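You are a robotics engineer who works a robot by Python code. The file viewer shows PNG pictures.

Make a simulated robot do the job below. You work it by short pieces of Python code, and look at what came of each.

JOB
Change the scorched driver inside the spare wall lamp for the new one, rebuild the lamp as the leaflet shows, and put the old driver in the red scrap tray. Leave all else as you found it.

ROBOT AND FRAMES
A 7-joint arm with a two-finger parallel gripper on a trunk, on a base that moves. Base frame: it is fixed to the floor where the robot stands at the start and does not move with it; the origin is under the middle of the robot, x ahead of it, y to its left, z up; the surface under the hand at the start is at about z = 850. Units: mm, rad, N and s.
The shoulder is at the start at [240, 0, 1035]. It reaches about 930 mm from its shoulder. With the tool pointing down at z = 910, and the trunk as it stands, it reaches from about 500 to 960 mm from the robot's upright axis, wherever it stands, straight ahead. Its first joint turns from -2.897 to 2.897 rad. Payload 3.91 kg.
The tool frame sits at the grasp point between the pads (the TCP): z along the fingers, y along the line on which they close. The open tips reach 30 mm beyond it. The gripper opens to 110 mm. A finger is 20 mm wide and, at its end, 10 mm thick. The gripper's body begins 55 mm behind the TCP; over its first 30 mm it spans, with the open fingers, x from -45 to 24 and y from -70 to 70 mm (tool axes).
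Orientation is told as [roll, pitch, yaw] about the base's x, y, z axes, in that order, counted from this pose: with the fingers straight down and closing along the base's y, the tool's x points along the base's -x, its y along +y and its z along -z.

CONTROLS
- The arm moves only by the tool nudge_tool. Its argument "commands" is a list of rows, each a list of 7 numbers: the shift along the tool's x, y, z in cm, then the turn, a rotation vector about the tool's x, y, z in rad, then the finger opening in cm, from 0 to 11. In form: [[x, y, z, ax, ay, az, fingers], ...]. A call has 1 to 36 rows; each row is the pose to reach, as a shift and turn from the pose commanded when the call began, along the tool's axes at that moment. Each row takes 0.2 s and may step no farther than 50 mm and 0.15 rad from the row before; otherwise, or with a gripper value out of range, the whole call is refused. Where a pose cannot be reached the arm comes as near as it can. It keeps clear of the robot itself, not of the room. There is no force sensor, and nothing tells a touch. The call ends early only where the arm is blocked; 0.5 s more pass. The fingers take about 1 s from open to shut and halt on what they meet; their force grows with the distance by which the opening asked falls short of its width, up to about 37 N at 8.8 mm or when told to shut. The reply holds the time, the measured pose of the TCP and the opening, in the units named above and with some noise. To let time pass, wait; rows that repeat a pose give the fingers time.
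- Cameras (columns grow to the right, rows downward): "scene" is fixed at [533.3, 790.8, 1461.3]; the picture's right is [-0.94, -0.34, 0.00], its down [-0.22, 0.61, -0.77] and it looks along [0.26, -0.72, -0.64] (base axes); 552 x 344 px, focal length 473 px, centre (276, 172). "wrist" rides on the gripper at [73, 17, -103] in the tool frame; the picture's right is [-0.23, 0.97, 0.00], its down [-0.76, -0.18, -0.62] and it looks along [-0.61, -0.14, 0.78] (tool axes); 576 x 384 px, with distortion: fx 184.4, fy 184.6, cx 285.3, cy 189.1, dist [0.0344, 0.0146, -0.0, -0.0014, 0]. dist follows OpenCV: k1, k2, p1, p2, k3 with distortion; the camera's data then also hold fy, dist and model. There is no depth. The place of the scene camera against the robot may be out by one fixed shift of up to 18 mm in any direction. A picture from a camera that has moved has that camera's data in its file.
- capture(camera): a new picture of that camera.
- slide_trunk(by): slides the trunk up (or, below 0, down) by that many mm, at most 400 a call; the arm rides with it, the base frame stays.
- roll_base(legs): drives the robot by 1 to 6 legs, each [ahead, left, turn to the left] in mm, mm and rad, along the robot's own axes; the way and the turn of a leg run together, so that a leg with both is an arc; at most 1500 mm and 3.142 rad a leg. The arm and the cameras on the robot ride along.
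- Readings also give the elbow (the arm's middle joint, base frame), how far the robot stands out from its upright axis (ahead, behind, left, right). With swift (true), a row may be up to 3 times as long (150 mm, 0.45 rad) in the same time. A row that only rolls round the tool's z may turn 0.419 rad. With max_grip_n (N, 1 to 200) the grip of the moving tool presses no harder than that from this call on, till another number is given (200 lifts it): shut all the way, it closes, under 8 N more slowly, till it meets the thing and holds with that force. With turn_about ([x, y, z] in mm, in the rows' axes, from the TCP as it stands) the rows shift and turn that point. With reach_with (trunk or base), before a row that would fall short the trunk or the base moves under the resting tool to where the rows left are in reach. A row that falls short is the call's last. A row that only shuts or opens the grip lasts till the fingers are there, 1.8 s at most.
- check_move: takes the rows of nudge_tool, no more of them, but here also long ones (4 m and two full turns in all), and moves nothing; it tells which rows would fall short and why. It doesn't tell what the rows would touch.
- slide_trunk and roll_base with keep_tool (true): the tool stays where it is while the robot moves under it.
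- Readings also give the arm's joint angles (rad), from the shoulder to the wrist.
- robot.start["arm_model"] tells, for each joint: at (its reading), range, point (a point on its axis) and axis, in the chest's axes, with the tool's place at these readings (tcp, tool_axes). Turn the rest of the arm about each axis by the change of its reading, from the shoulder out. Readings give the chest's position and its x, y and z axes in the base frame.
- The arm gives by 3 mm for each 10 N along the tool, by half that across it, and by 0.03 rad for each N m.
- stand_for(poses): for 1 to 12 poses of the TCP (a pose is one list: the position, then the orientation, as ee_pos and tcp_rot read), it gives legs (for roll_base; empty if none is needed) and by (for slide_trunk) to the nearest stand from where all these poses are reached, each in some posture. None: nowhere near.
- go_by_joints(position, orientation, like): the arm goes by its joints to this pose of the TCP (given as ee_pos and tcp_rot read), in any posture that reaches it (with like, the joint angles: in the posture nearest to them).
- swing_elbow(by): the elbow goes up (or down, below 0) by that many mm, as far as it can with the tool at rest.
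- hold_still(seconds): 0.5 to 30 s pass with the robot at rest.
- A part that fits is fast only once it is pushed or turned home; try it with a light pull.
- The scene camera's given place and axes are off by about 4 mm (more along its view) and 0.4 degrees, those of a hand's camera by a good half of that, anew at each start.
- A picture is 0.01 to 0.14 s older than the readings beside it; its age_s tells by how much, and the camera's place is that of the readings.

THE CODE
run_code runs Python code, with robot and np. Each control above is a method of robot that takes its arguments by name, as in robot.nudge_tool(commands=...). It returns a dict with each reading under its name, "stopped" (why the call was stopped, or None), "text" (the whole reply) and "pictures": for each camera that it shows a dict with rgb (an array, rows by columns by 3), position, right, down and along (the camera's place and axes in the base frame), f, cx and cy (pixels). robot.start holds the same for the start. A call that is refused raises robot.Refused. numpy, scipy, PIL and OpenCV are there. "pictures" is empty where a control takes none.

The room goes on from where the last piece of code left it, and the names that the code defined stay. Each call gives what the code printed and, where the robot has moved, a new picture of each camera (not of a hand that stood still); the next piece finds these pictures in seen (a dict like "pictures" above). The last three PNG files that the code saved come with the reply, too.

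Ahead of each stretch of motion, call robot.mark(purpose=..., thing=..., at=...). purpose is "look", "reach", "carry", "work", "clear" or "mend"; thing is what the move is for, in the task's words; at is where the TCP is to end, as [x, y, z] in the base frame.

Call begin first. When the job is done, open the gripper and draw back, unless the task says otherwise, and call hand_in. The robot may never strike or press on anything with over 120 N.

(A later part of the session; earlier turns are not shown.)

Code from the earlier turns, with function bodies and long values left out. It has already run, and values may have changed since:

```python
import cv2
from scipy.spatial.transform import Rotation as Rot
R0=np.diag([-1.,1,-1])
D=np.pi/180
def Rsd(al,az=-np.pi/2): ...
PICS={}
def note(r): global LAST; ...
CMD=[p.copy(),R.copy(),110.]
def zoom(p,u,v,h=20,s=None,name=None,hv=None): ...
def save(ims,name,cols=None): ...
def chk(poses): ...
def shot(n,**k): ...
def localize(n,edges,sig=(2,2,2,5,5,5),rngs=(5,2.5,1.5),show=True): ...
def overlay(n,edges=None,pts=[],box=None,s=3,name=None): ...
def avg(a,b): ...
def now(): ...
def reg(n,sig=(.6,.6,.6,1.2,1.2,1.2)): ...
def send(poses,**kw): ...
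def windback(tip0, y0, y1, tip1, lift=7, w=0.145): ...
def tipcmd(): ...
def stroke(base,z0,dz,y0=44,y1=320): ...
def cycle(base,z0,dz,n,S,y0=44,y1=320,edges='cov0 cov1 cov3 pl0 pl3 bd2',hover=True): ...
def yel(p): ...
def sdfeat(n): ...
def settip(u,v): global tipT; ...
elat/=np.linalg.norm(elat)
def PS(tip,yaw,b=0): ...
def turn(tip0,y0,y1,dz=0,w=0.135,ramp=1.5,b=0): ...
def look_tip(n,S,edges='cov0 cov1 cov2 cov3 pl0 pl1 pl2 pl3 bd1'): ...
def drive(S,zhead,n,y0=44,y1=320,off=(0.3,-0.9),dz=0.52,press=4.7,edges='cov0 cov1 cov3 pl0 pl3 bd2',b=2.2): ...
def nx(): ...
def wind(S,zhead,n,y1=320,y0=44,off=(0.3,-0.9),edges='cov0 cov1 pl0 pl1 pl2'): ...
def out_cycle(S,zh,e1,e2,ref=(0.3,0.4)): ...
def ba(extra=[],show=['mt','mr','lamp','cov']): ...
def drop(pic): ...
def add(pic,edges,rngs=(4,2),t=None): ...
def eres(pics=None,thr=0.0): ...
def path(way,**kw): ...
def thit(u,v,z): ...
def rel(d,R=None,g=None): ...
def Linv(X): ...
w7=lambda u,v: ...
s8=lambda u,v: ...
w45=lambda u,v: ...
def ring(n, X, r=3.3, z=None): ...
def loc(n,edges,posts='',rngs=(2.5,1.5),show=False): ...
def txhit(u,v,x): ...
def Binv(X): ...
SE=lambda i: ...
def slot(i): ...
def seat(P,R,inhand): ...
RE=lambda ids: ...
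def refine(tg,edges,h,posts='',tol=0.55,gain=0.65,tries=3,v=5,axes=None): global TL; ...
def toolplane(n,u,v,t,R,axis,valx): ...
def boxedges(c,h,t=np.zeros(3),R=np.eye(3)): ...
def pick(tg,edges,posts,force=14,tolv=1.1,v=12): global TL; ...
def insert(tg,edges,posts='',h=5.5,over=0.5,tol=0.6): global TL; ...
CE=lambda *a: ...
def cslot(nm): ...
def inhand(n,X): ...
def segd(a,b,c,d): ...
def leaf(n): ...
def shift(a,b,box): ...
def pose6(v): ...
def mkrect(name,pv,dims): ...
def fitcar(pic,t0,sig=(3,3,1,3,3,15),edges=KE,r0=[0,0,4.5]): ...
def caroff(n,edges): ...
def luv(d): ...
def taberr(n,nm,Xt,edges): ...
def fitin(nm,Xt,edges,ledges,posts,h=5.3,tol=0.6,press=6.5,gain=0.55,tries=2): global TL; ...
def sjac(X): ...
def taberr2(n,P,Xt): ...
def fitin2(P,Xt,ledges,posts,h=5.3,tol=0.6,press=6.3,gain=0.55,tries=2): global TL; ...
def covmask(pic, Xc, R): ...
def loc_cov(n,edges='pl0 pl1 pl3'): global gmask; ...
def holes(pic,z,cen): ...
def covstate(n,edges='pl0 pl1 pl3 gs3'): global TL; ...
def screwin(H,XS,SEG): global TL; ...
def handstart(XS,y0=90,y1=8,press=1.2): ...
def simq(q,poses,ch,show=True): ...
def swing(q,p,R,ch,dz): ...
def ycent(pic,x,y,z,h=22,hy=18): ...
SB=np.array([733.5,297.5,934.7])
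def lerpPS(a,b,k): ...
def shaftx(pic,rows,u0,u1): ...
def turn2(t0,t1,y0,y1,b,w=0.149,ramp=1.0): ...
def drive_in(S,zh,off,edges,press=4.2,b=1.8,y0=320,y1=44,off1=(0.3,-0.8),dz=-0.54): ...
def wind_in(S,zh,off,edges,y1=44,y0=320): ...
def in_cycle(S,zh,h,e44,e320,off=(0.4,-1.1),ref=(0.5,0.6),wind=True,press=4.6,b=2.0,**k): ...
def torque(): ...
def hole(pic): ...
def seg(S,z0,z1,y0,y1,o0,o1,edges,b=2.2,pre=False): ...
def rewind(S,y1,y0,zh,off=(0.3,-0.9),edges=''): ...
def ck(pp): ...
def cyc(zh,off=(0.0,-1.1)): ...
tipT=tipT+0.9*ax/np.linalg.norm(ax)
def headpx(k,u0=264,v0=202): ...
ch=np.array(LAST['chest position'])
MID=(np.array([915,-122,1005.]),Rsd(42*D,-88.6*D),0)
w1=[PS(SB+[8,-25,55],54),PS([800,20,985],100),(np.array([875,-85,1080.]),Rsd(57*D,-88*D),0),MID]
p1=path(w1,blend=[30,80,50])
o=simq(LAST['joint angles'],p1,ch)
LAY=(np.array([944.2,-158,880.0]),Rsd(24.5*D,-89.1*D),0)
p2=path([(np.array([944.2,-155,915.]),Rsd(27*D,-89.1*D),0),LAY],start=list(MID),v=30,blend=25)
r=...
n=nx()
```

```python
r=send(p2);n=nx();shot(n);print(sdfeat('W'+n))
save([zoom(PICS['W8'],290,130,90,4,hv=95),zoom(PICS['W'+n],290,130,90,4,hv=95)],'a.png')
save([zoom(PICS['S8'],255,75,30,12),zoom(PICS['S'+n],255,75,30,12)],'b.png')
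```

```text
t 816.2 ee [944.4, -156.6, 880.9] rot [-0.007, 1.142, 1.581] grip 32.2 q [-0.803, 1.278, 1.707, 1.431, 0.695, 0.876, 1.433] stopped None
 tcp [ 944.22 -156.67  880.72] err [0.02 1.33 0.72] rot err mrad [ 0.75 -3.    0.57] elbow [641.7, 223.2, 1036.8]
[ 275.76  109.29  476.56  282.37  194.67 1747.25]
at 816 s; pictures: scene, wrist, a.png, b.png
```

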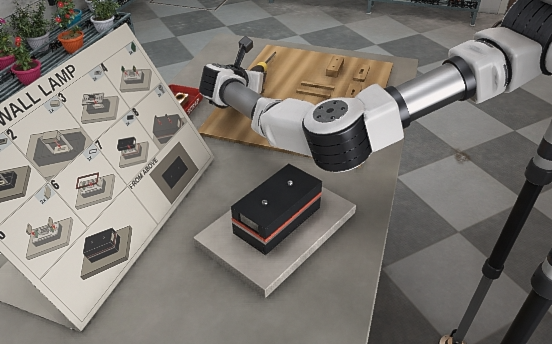

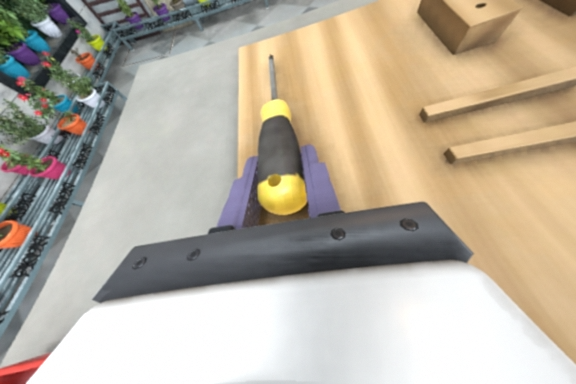

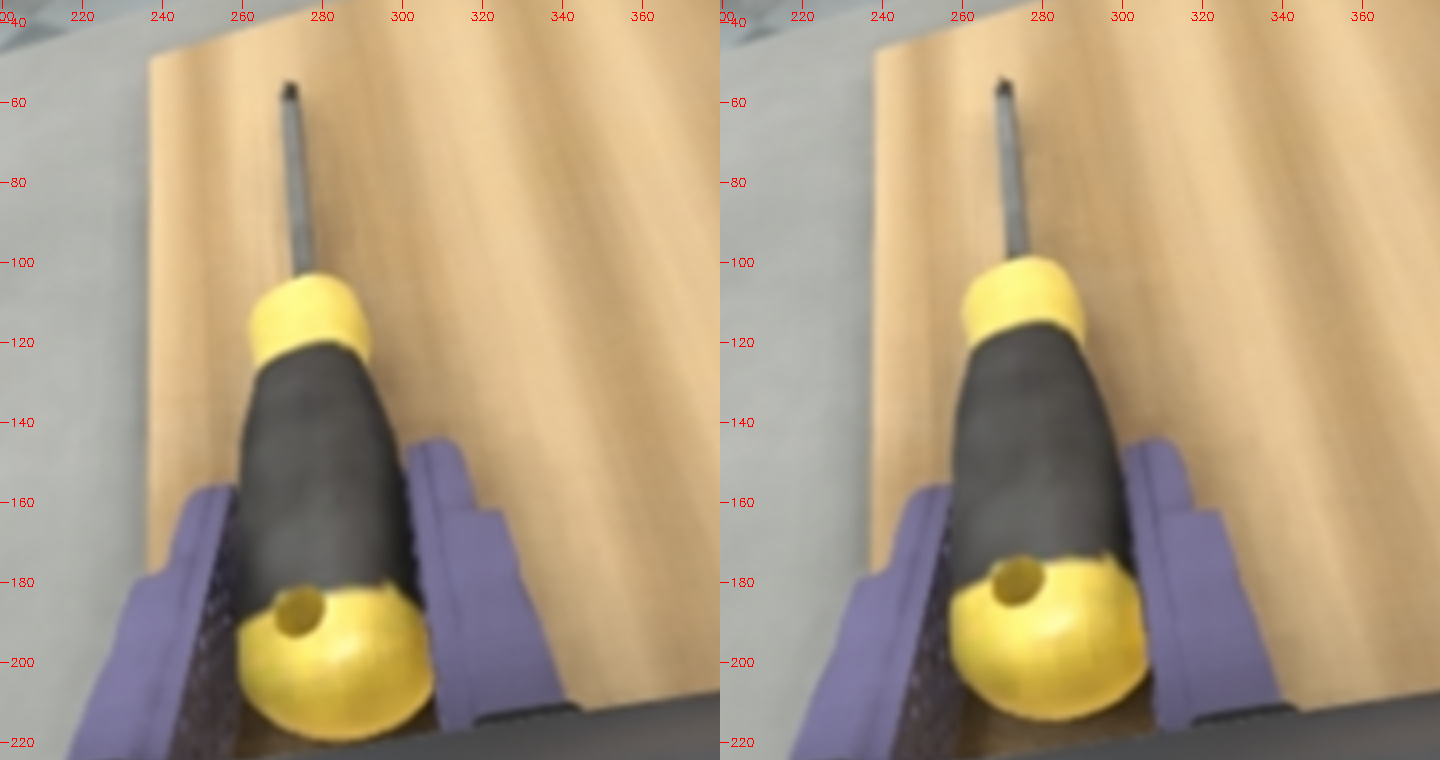

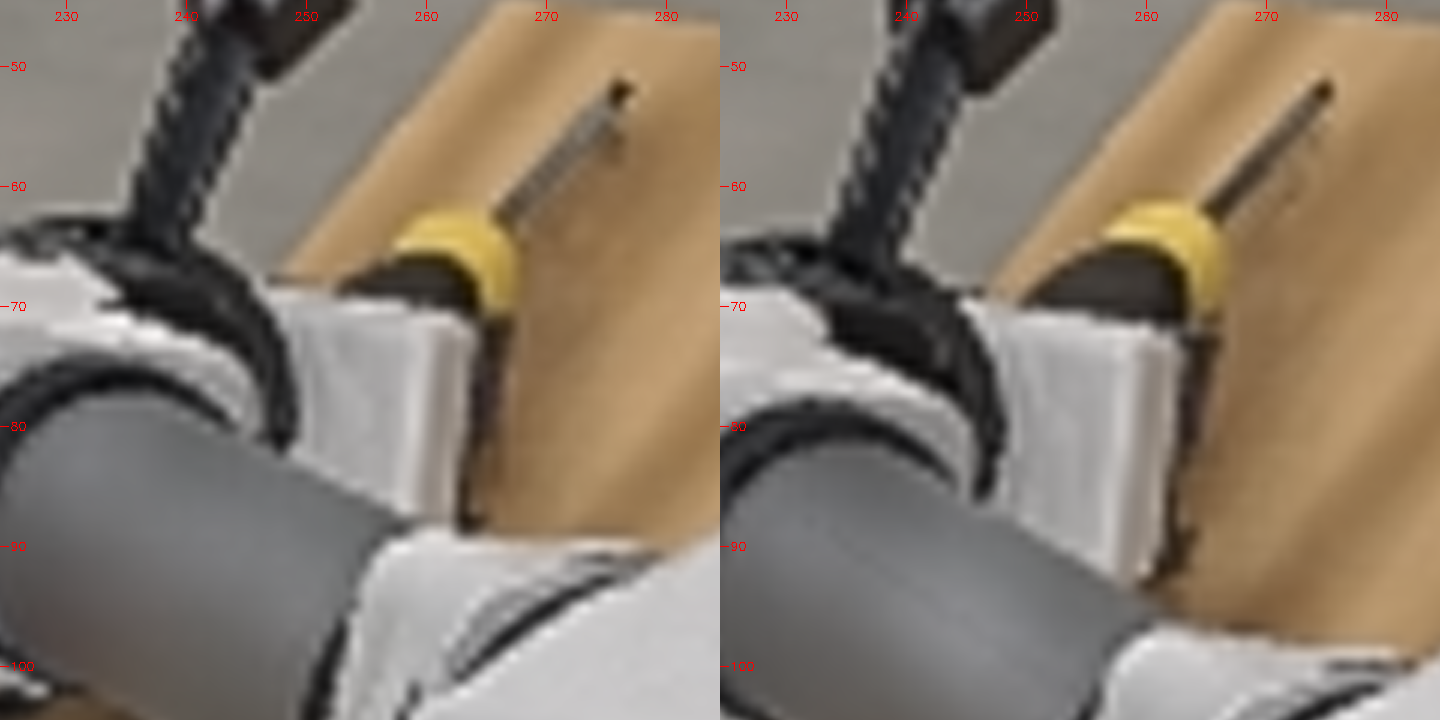

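```python
robot.mark(purpose='clear',thing='screwdriver',at=[880,-100,1060])
send([(CMD[0]+[0,0,-0.8],CMD[1],0),(CMD[0]+[0,0,-0.8],CMD[1],52)]);n=nx();shot(n);print(sdfeat('W'+n))
save([zoom(PICS['W7'],290,130,90,4,hv=95),zoom(PICS['W'+n],290,130,90,4,hv=95)],'a.png')
away=[(np.array([944,-150,925.]),Rsd(29*D,-89.1*D),60),(np.array([905,-118,1020.]),Rsd(48*D,-88*D),80),(np.array([830,-60,1110.]),Rsd(75*D,-85*D),80)]
pa=path(away,blend=[25,60]);o=simq(LAST['joint angles'],pa,np.array(LAST['chest position']));print(chk(pa))
```

```text
t 817.1 ee [944.5, -156.6, 879.8] rot [-0.006, 1.14, 1.582] grip 52.0 q [-0.801, 1.278, 1.705, 1.428, 0.695, 0.878, 1.433] stopped None
 tcp [ 945.66 -155.89  880.02] err [1.46 2.11 0.82] rot err mrad [ 3.31 -2.42  1.09] elbow [644.1, 222.4, 1036.5]
[ 275.25  113.16  489.12  281.2   198.27 1664.62]
[ 944. -155.  895.] [-0.81  1.32  1.71  1.46  0.7   0.87  1.39] el [ 645.  227. 1051.] 0.0
[ 910. -122. 1003.] [-0.88  1.75  1.72  1.71  0.74  0.88  1.04] el [ 632.  252. 1204.] 0.0
[ 851.  -76. 1085.] [-0.99  2.15  1.66  1.87  0.74  1.05  0.81] el [ 575.  234. 1340.] 0.0
[ 830.  -60. 1110.] [-1.03  2.16  1.54  1.91  0.83  1.2   0.7 ] el [ 562.  238. 1347.] 0.0
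every row is in reach
at 817 s; pictures: scene, wrist, a.png
```

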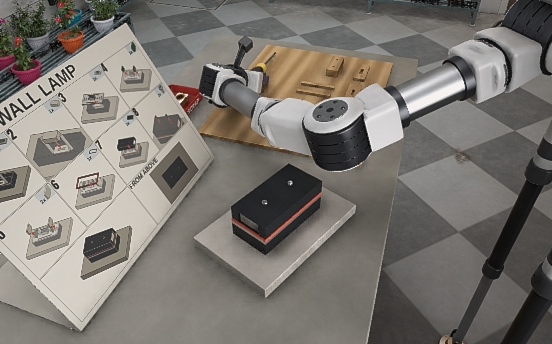

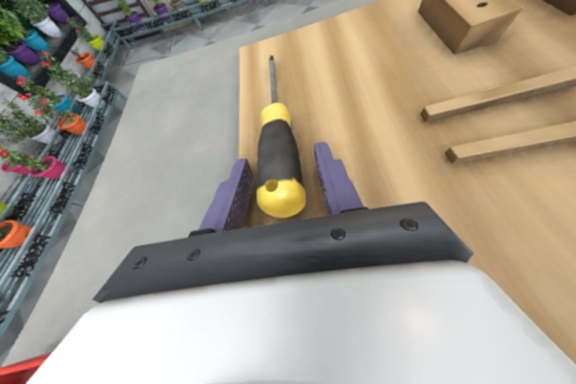

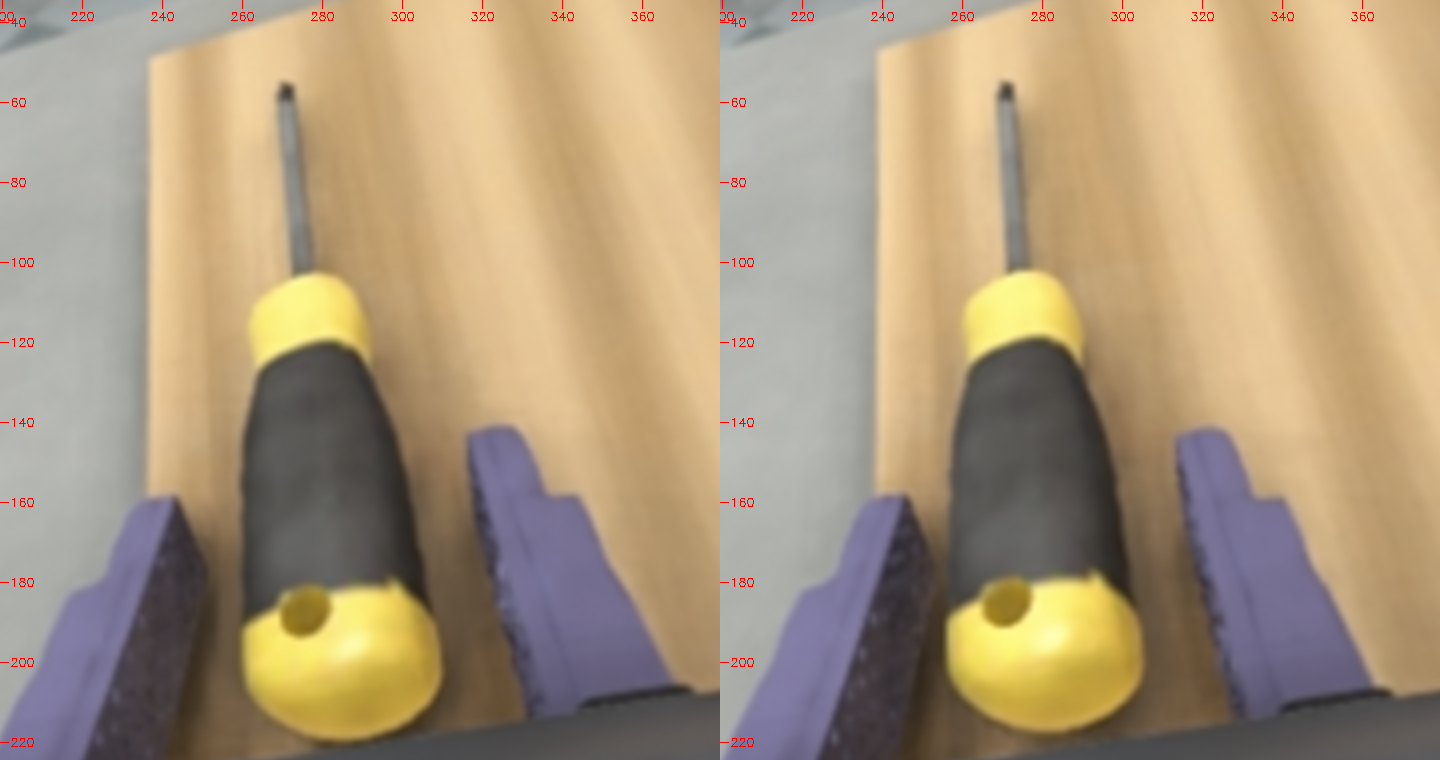

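```python
away=[(np.array([944,-150,925.]),Rsd(29*D,-89.1*D),60),(np.array([880,-100,1060.]),Rsd(58*D,-88*D),80)]
pa=path(away,blend=[25]);c=chk(pa);print(c)
if 'every row' in c: send(pa)
n=nx();shot(n)
up2=lambda k:cv2.resize(np.asarray(PICS[k]['rgb']).astype(np.uint8),None,fx=2,fy=2,interpolation=cv2.INTER_CUBIC)
save([up2('S0'),up2('S'+n)],'a.png',1)
save([zoom(PICS['S0'],277,215,50,7),zoom(PICS['S'+n],277,215,50,7)],'b.png')
save([zoom(PICS['S5'],222,85,60,6),zoom(PICS['S'+n],222,85,60,6)],'c.png')
for nm,b in dict(lamp=(225,160,330,260),leaflet=(20,60,190,280),board=(290,110,380,170),sd=(243,50,280,92)).items():
    try: print(nm,shift('S0','S'+n,b),shift('S5','S'+n,b))
    except Exception as e: print(nm,'?')
```

```text
every row is in reach
t 819.0 ee [879.6, -100.0, 1059.1] rot [-0.005, 0.56, 1.604] grip 79.6 q [-0.934, 1.95, 1.644, 1.796, 0.796, 1.018, 0.862] stopped None
 tcp [ 880.78  -99.44 1059.83] err [ 0.78  0.56 -0.17] rot err mrad [-1.41 -3.55  1.26] elbow [608.4, 249.0, 1276.7]
lamp (array([ 0.05, -0.08]), 0.994) (array([-0.06, -0.03]), 0.997)
leaflet (array([ 0.  , -0.02]), 0.996) (array([ 0.01, -0.01]), 0.996)
board (array([0.02, 0.06]), 0.969) (array([ 0.01, -0.05]), 0.987)
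sd (array([-1.88,  0.65]), 0.972) (array([-2.06,  0.41]), 0.952)
at 819 s; pictures: scene, wrist, a.png, b.png, c.png
```

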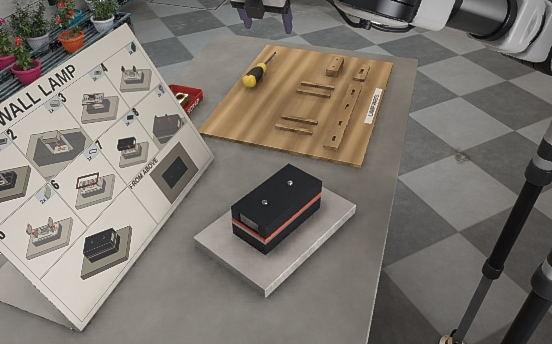

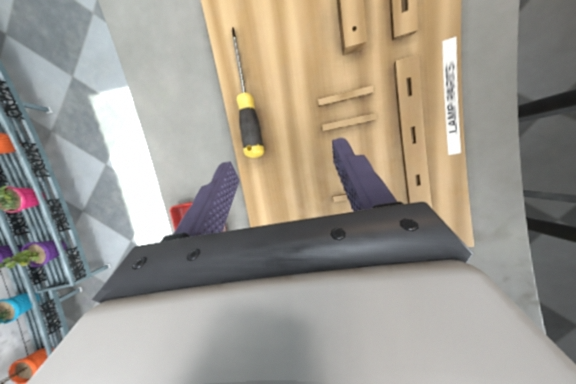

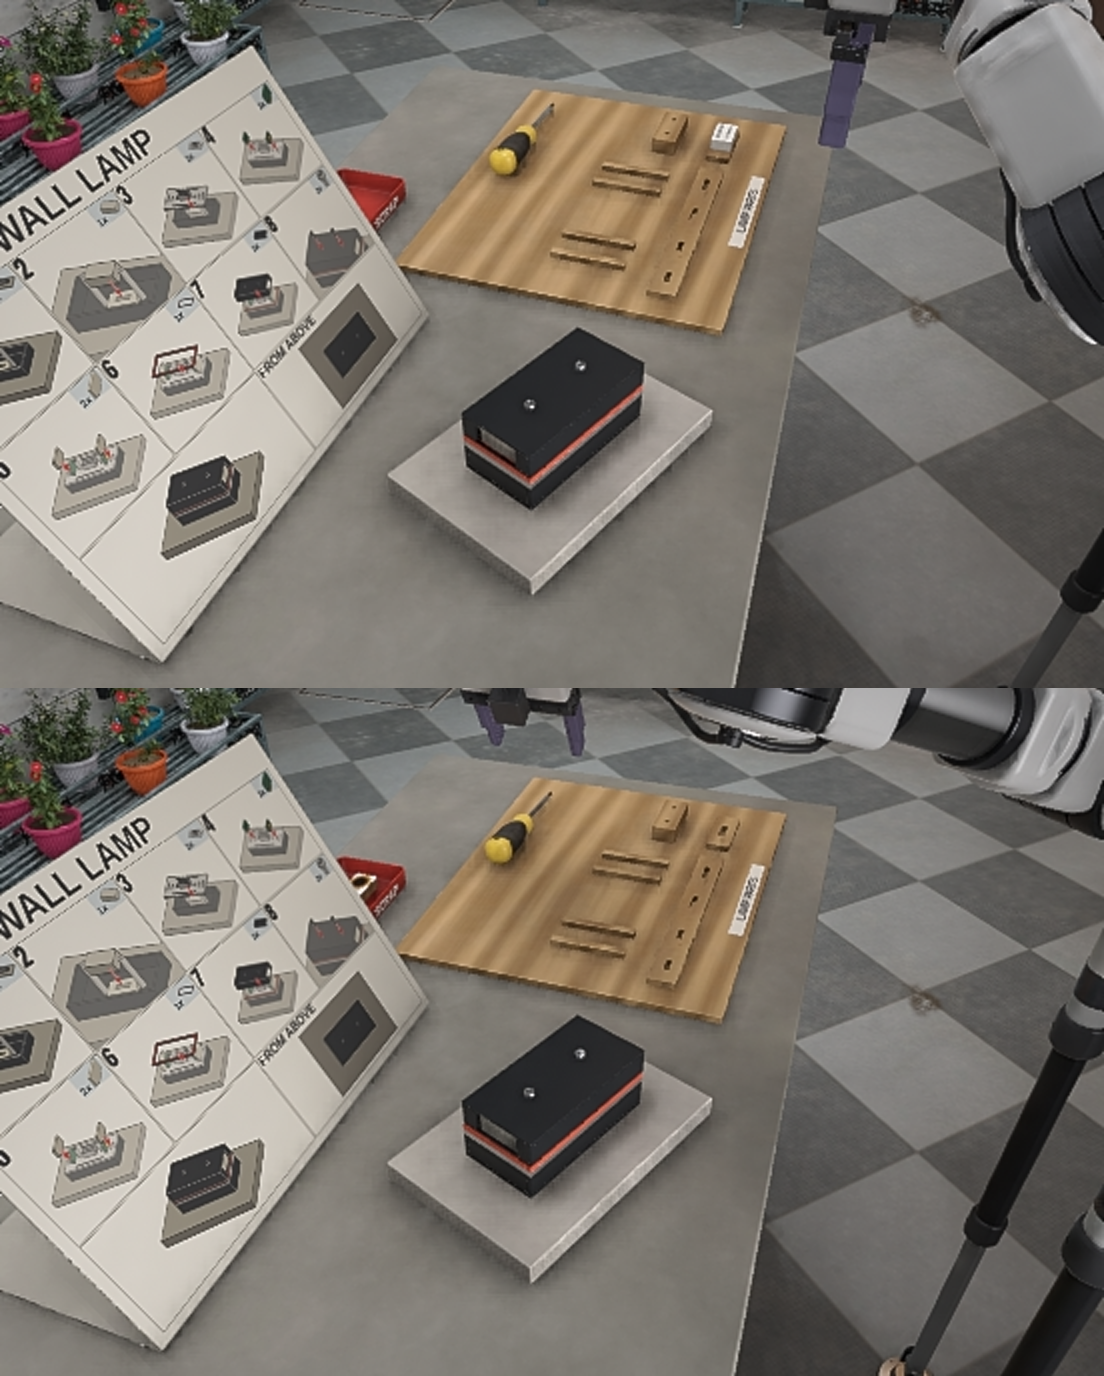

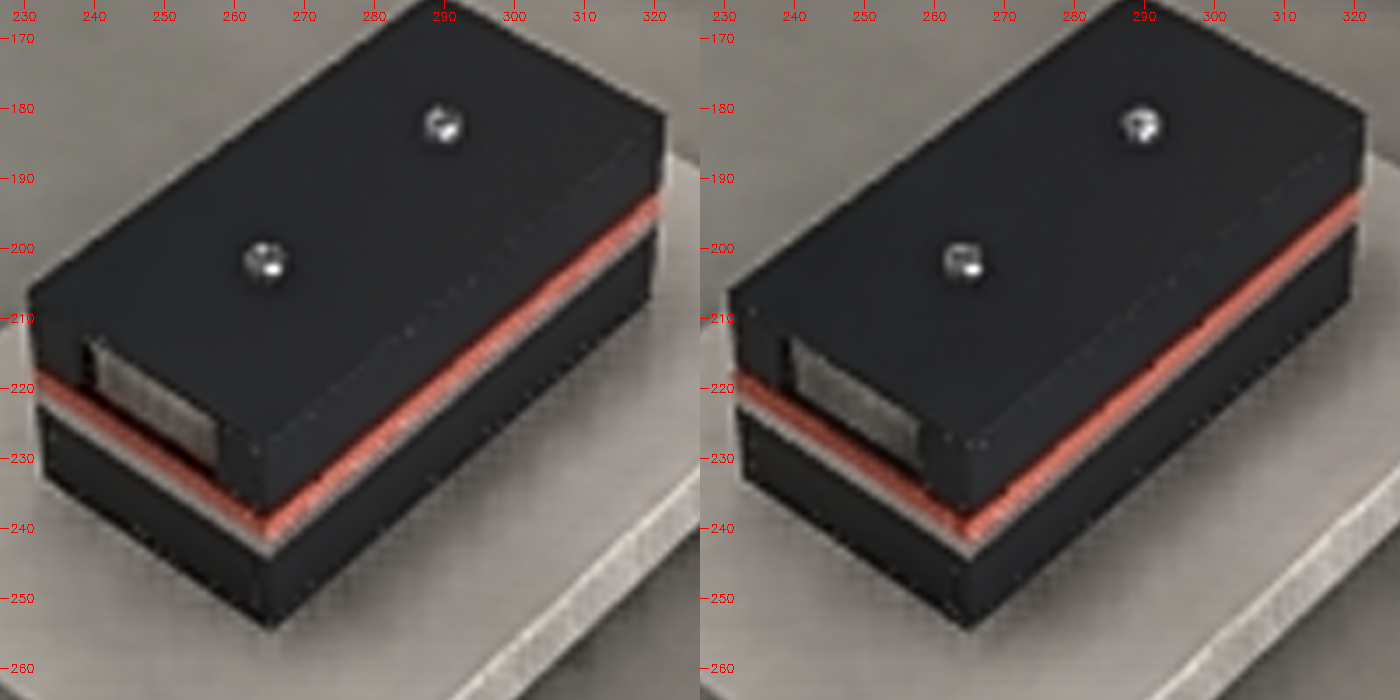

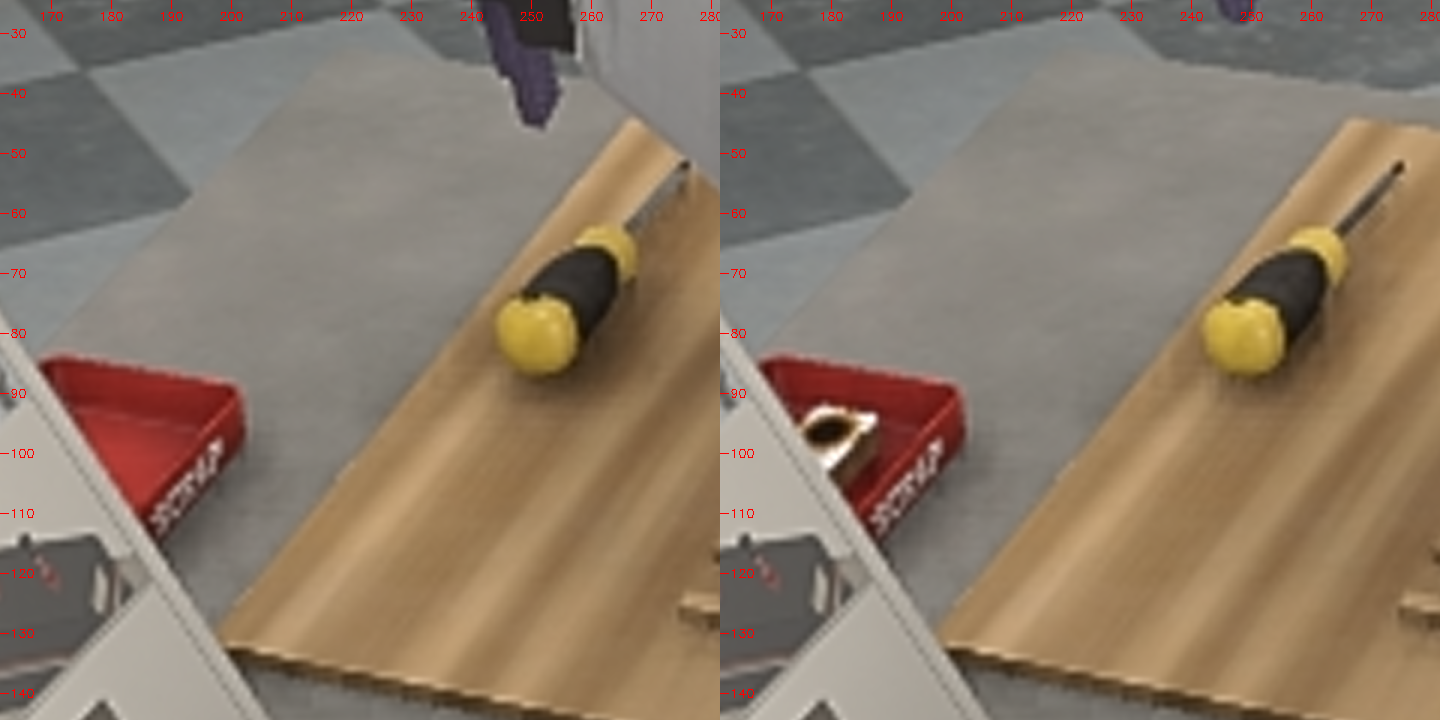

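```python
import time;time.sleep(1.5)
a=n;n=nx();shot(n);print(shift('S'+a,'S'+n,(241,50,280,92)),shift('W'+a,'W'+n,(225,25,275,165)))
```

```text
(array([0., 0.]), 1.0) (array([ 0., -0.]), 1.0)
at 819 s; pictures: none, as the robot has not moved
```

Request:
hand_in()

```text
Handed in.
```

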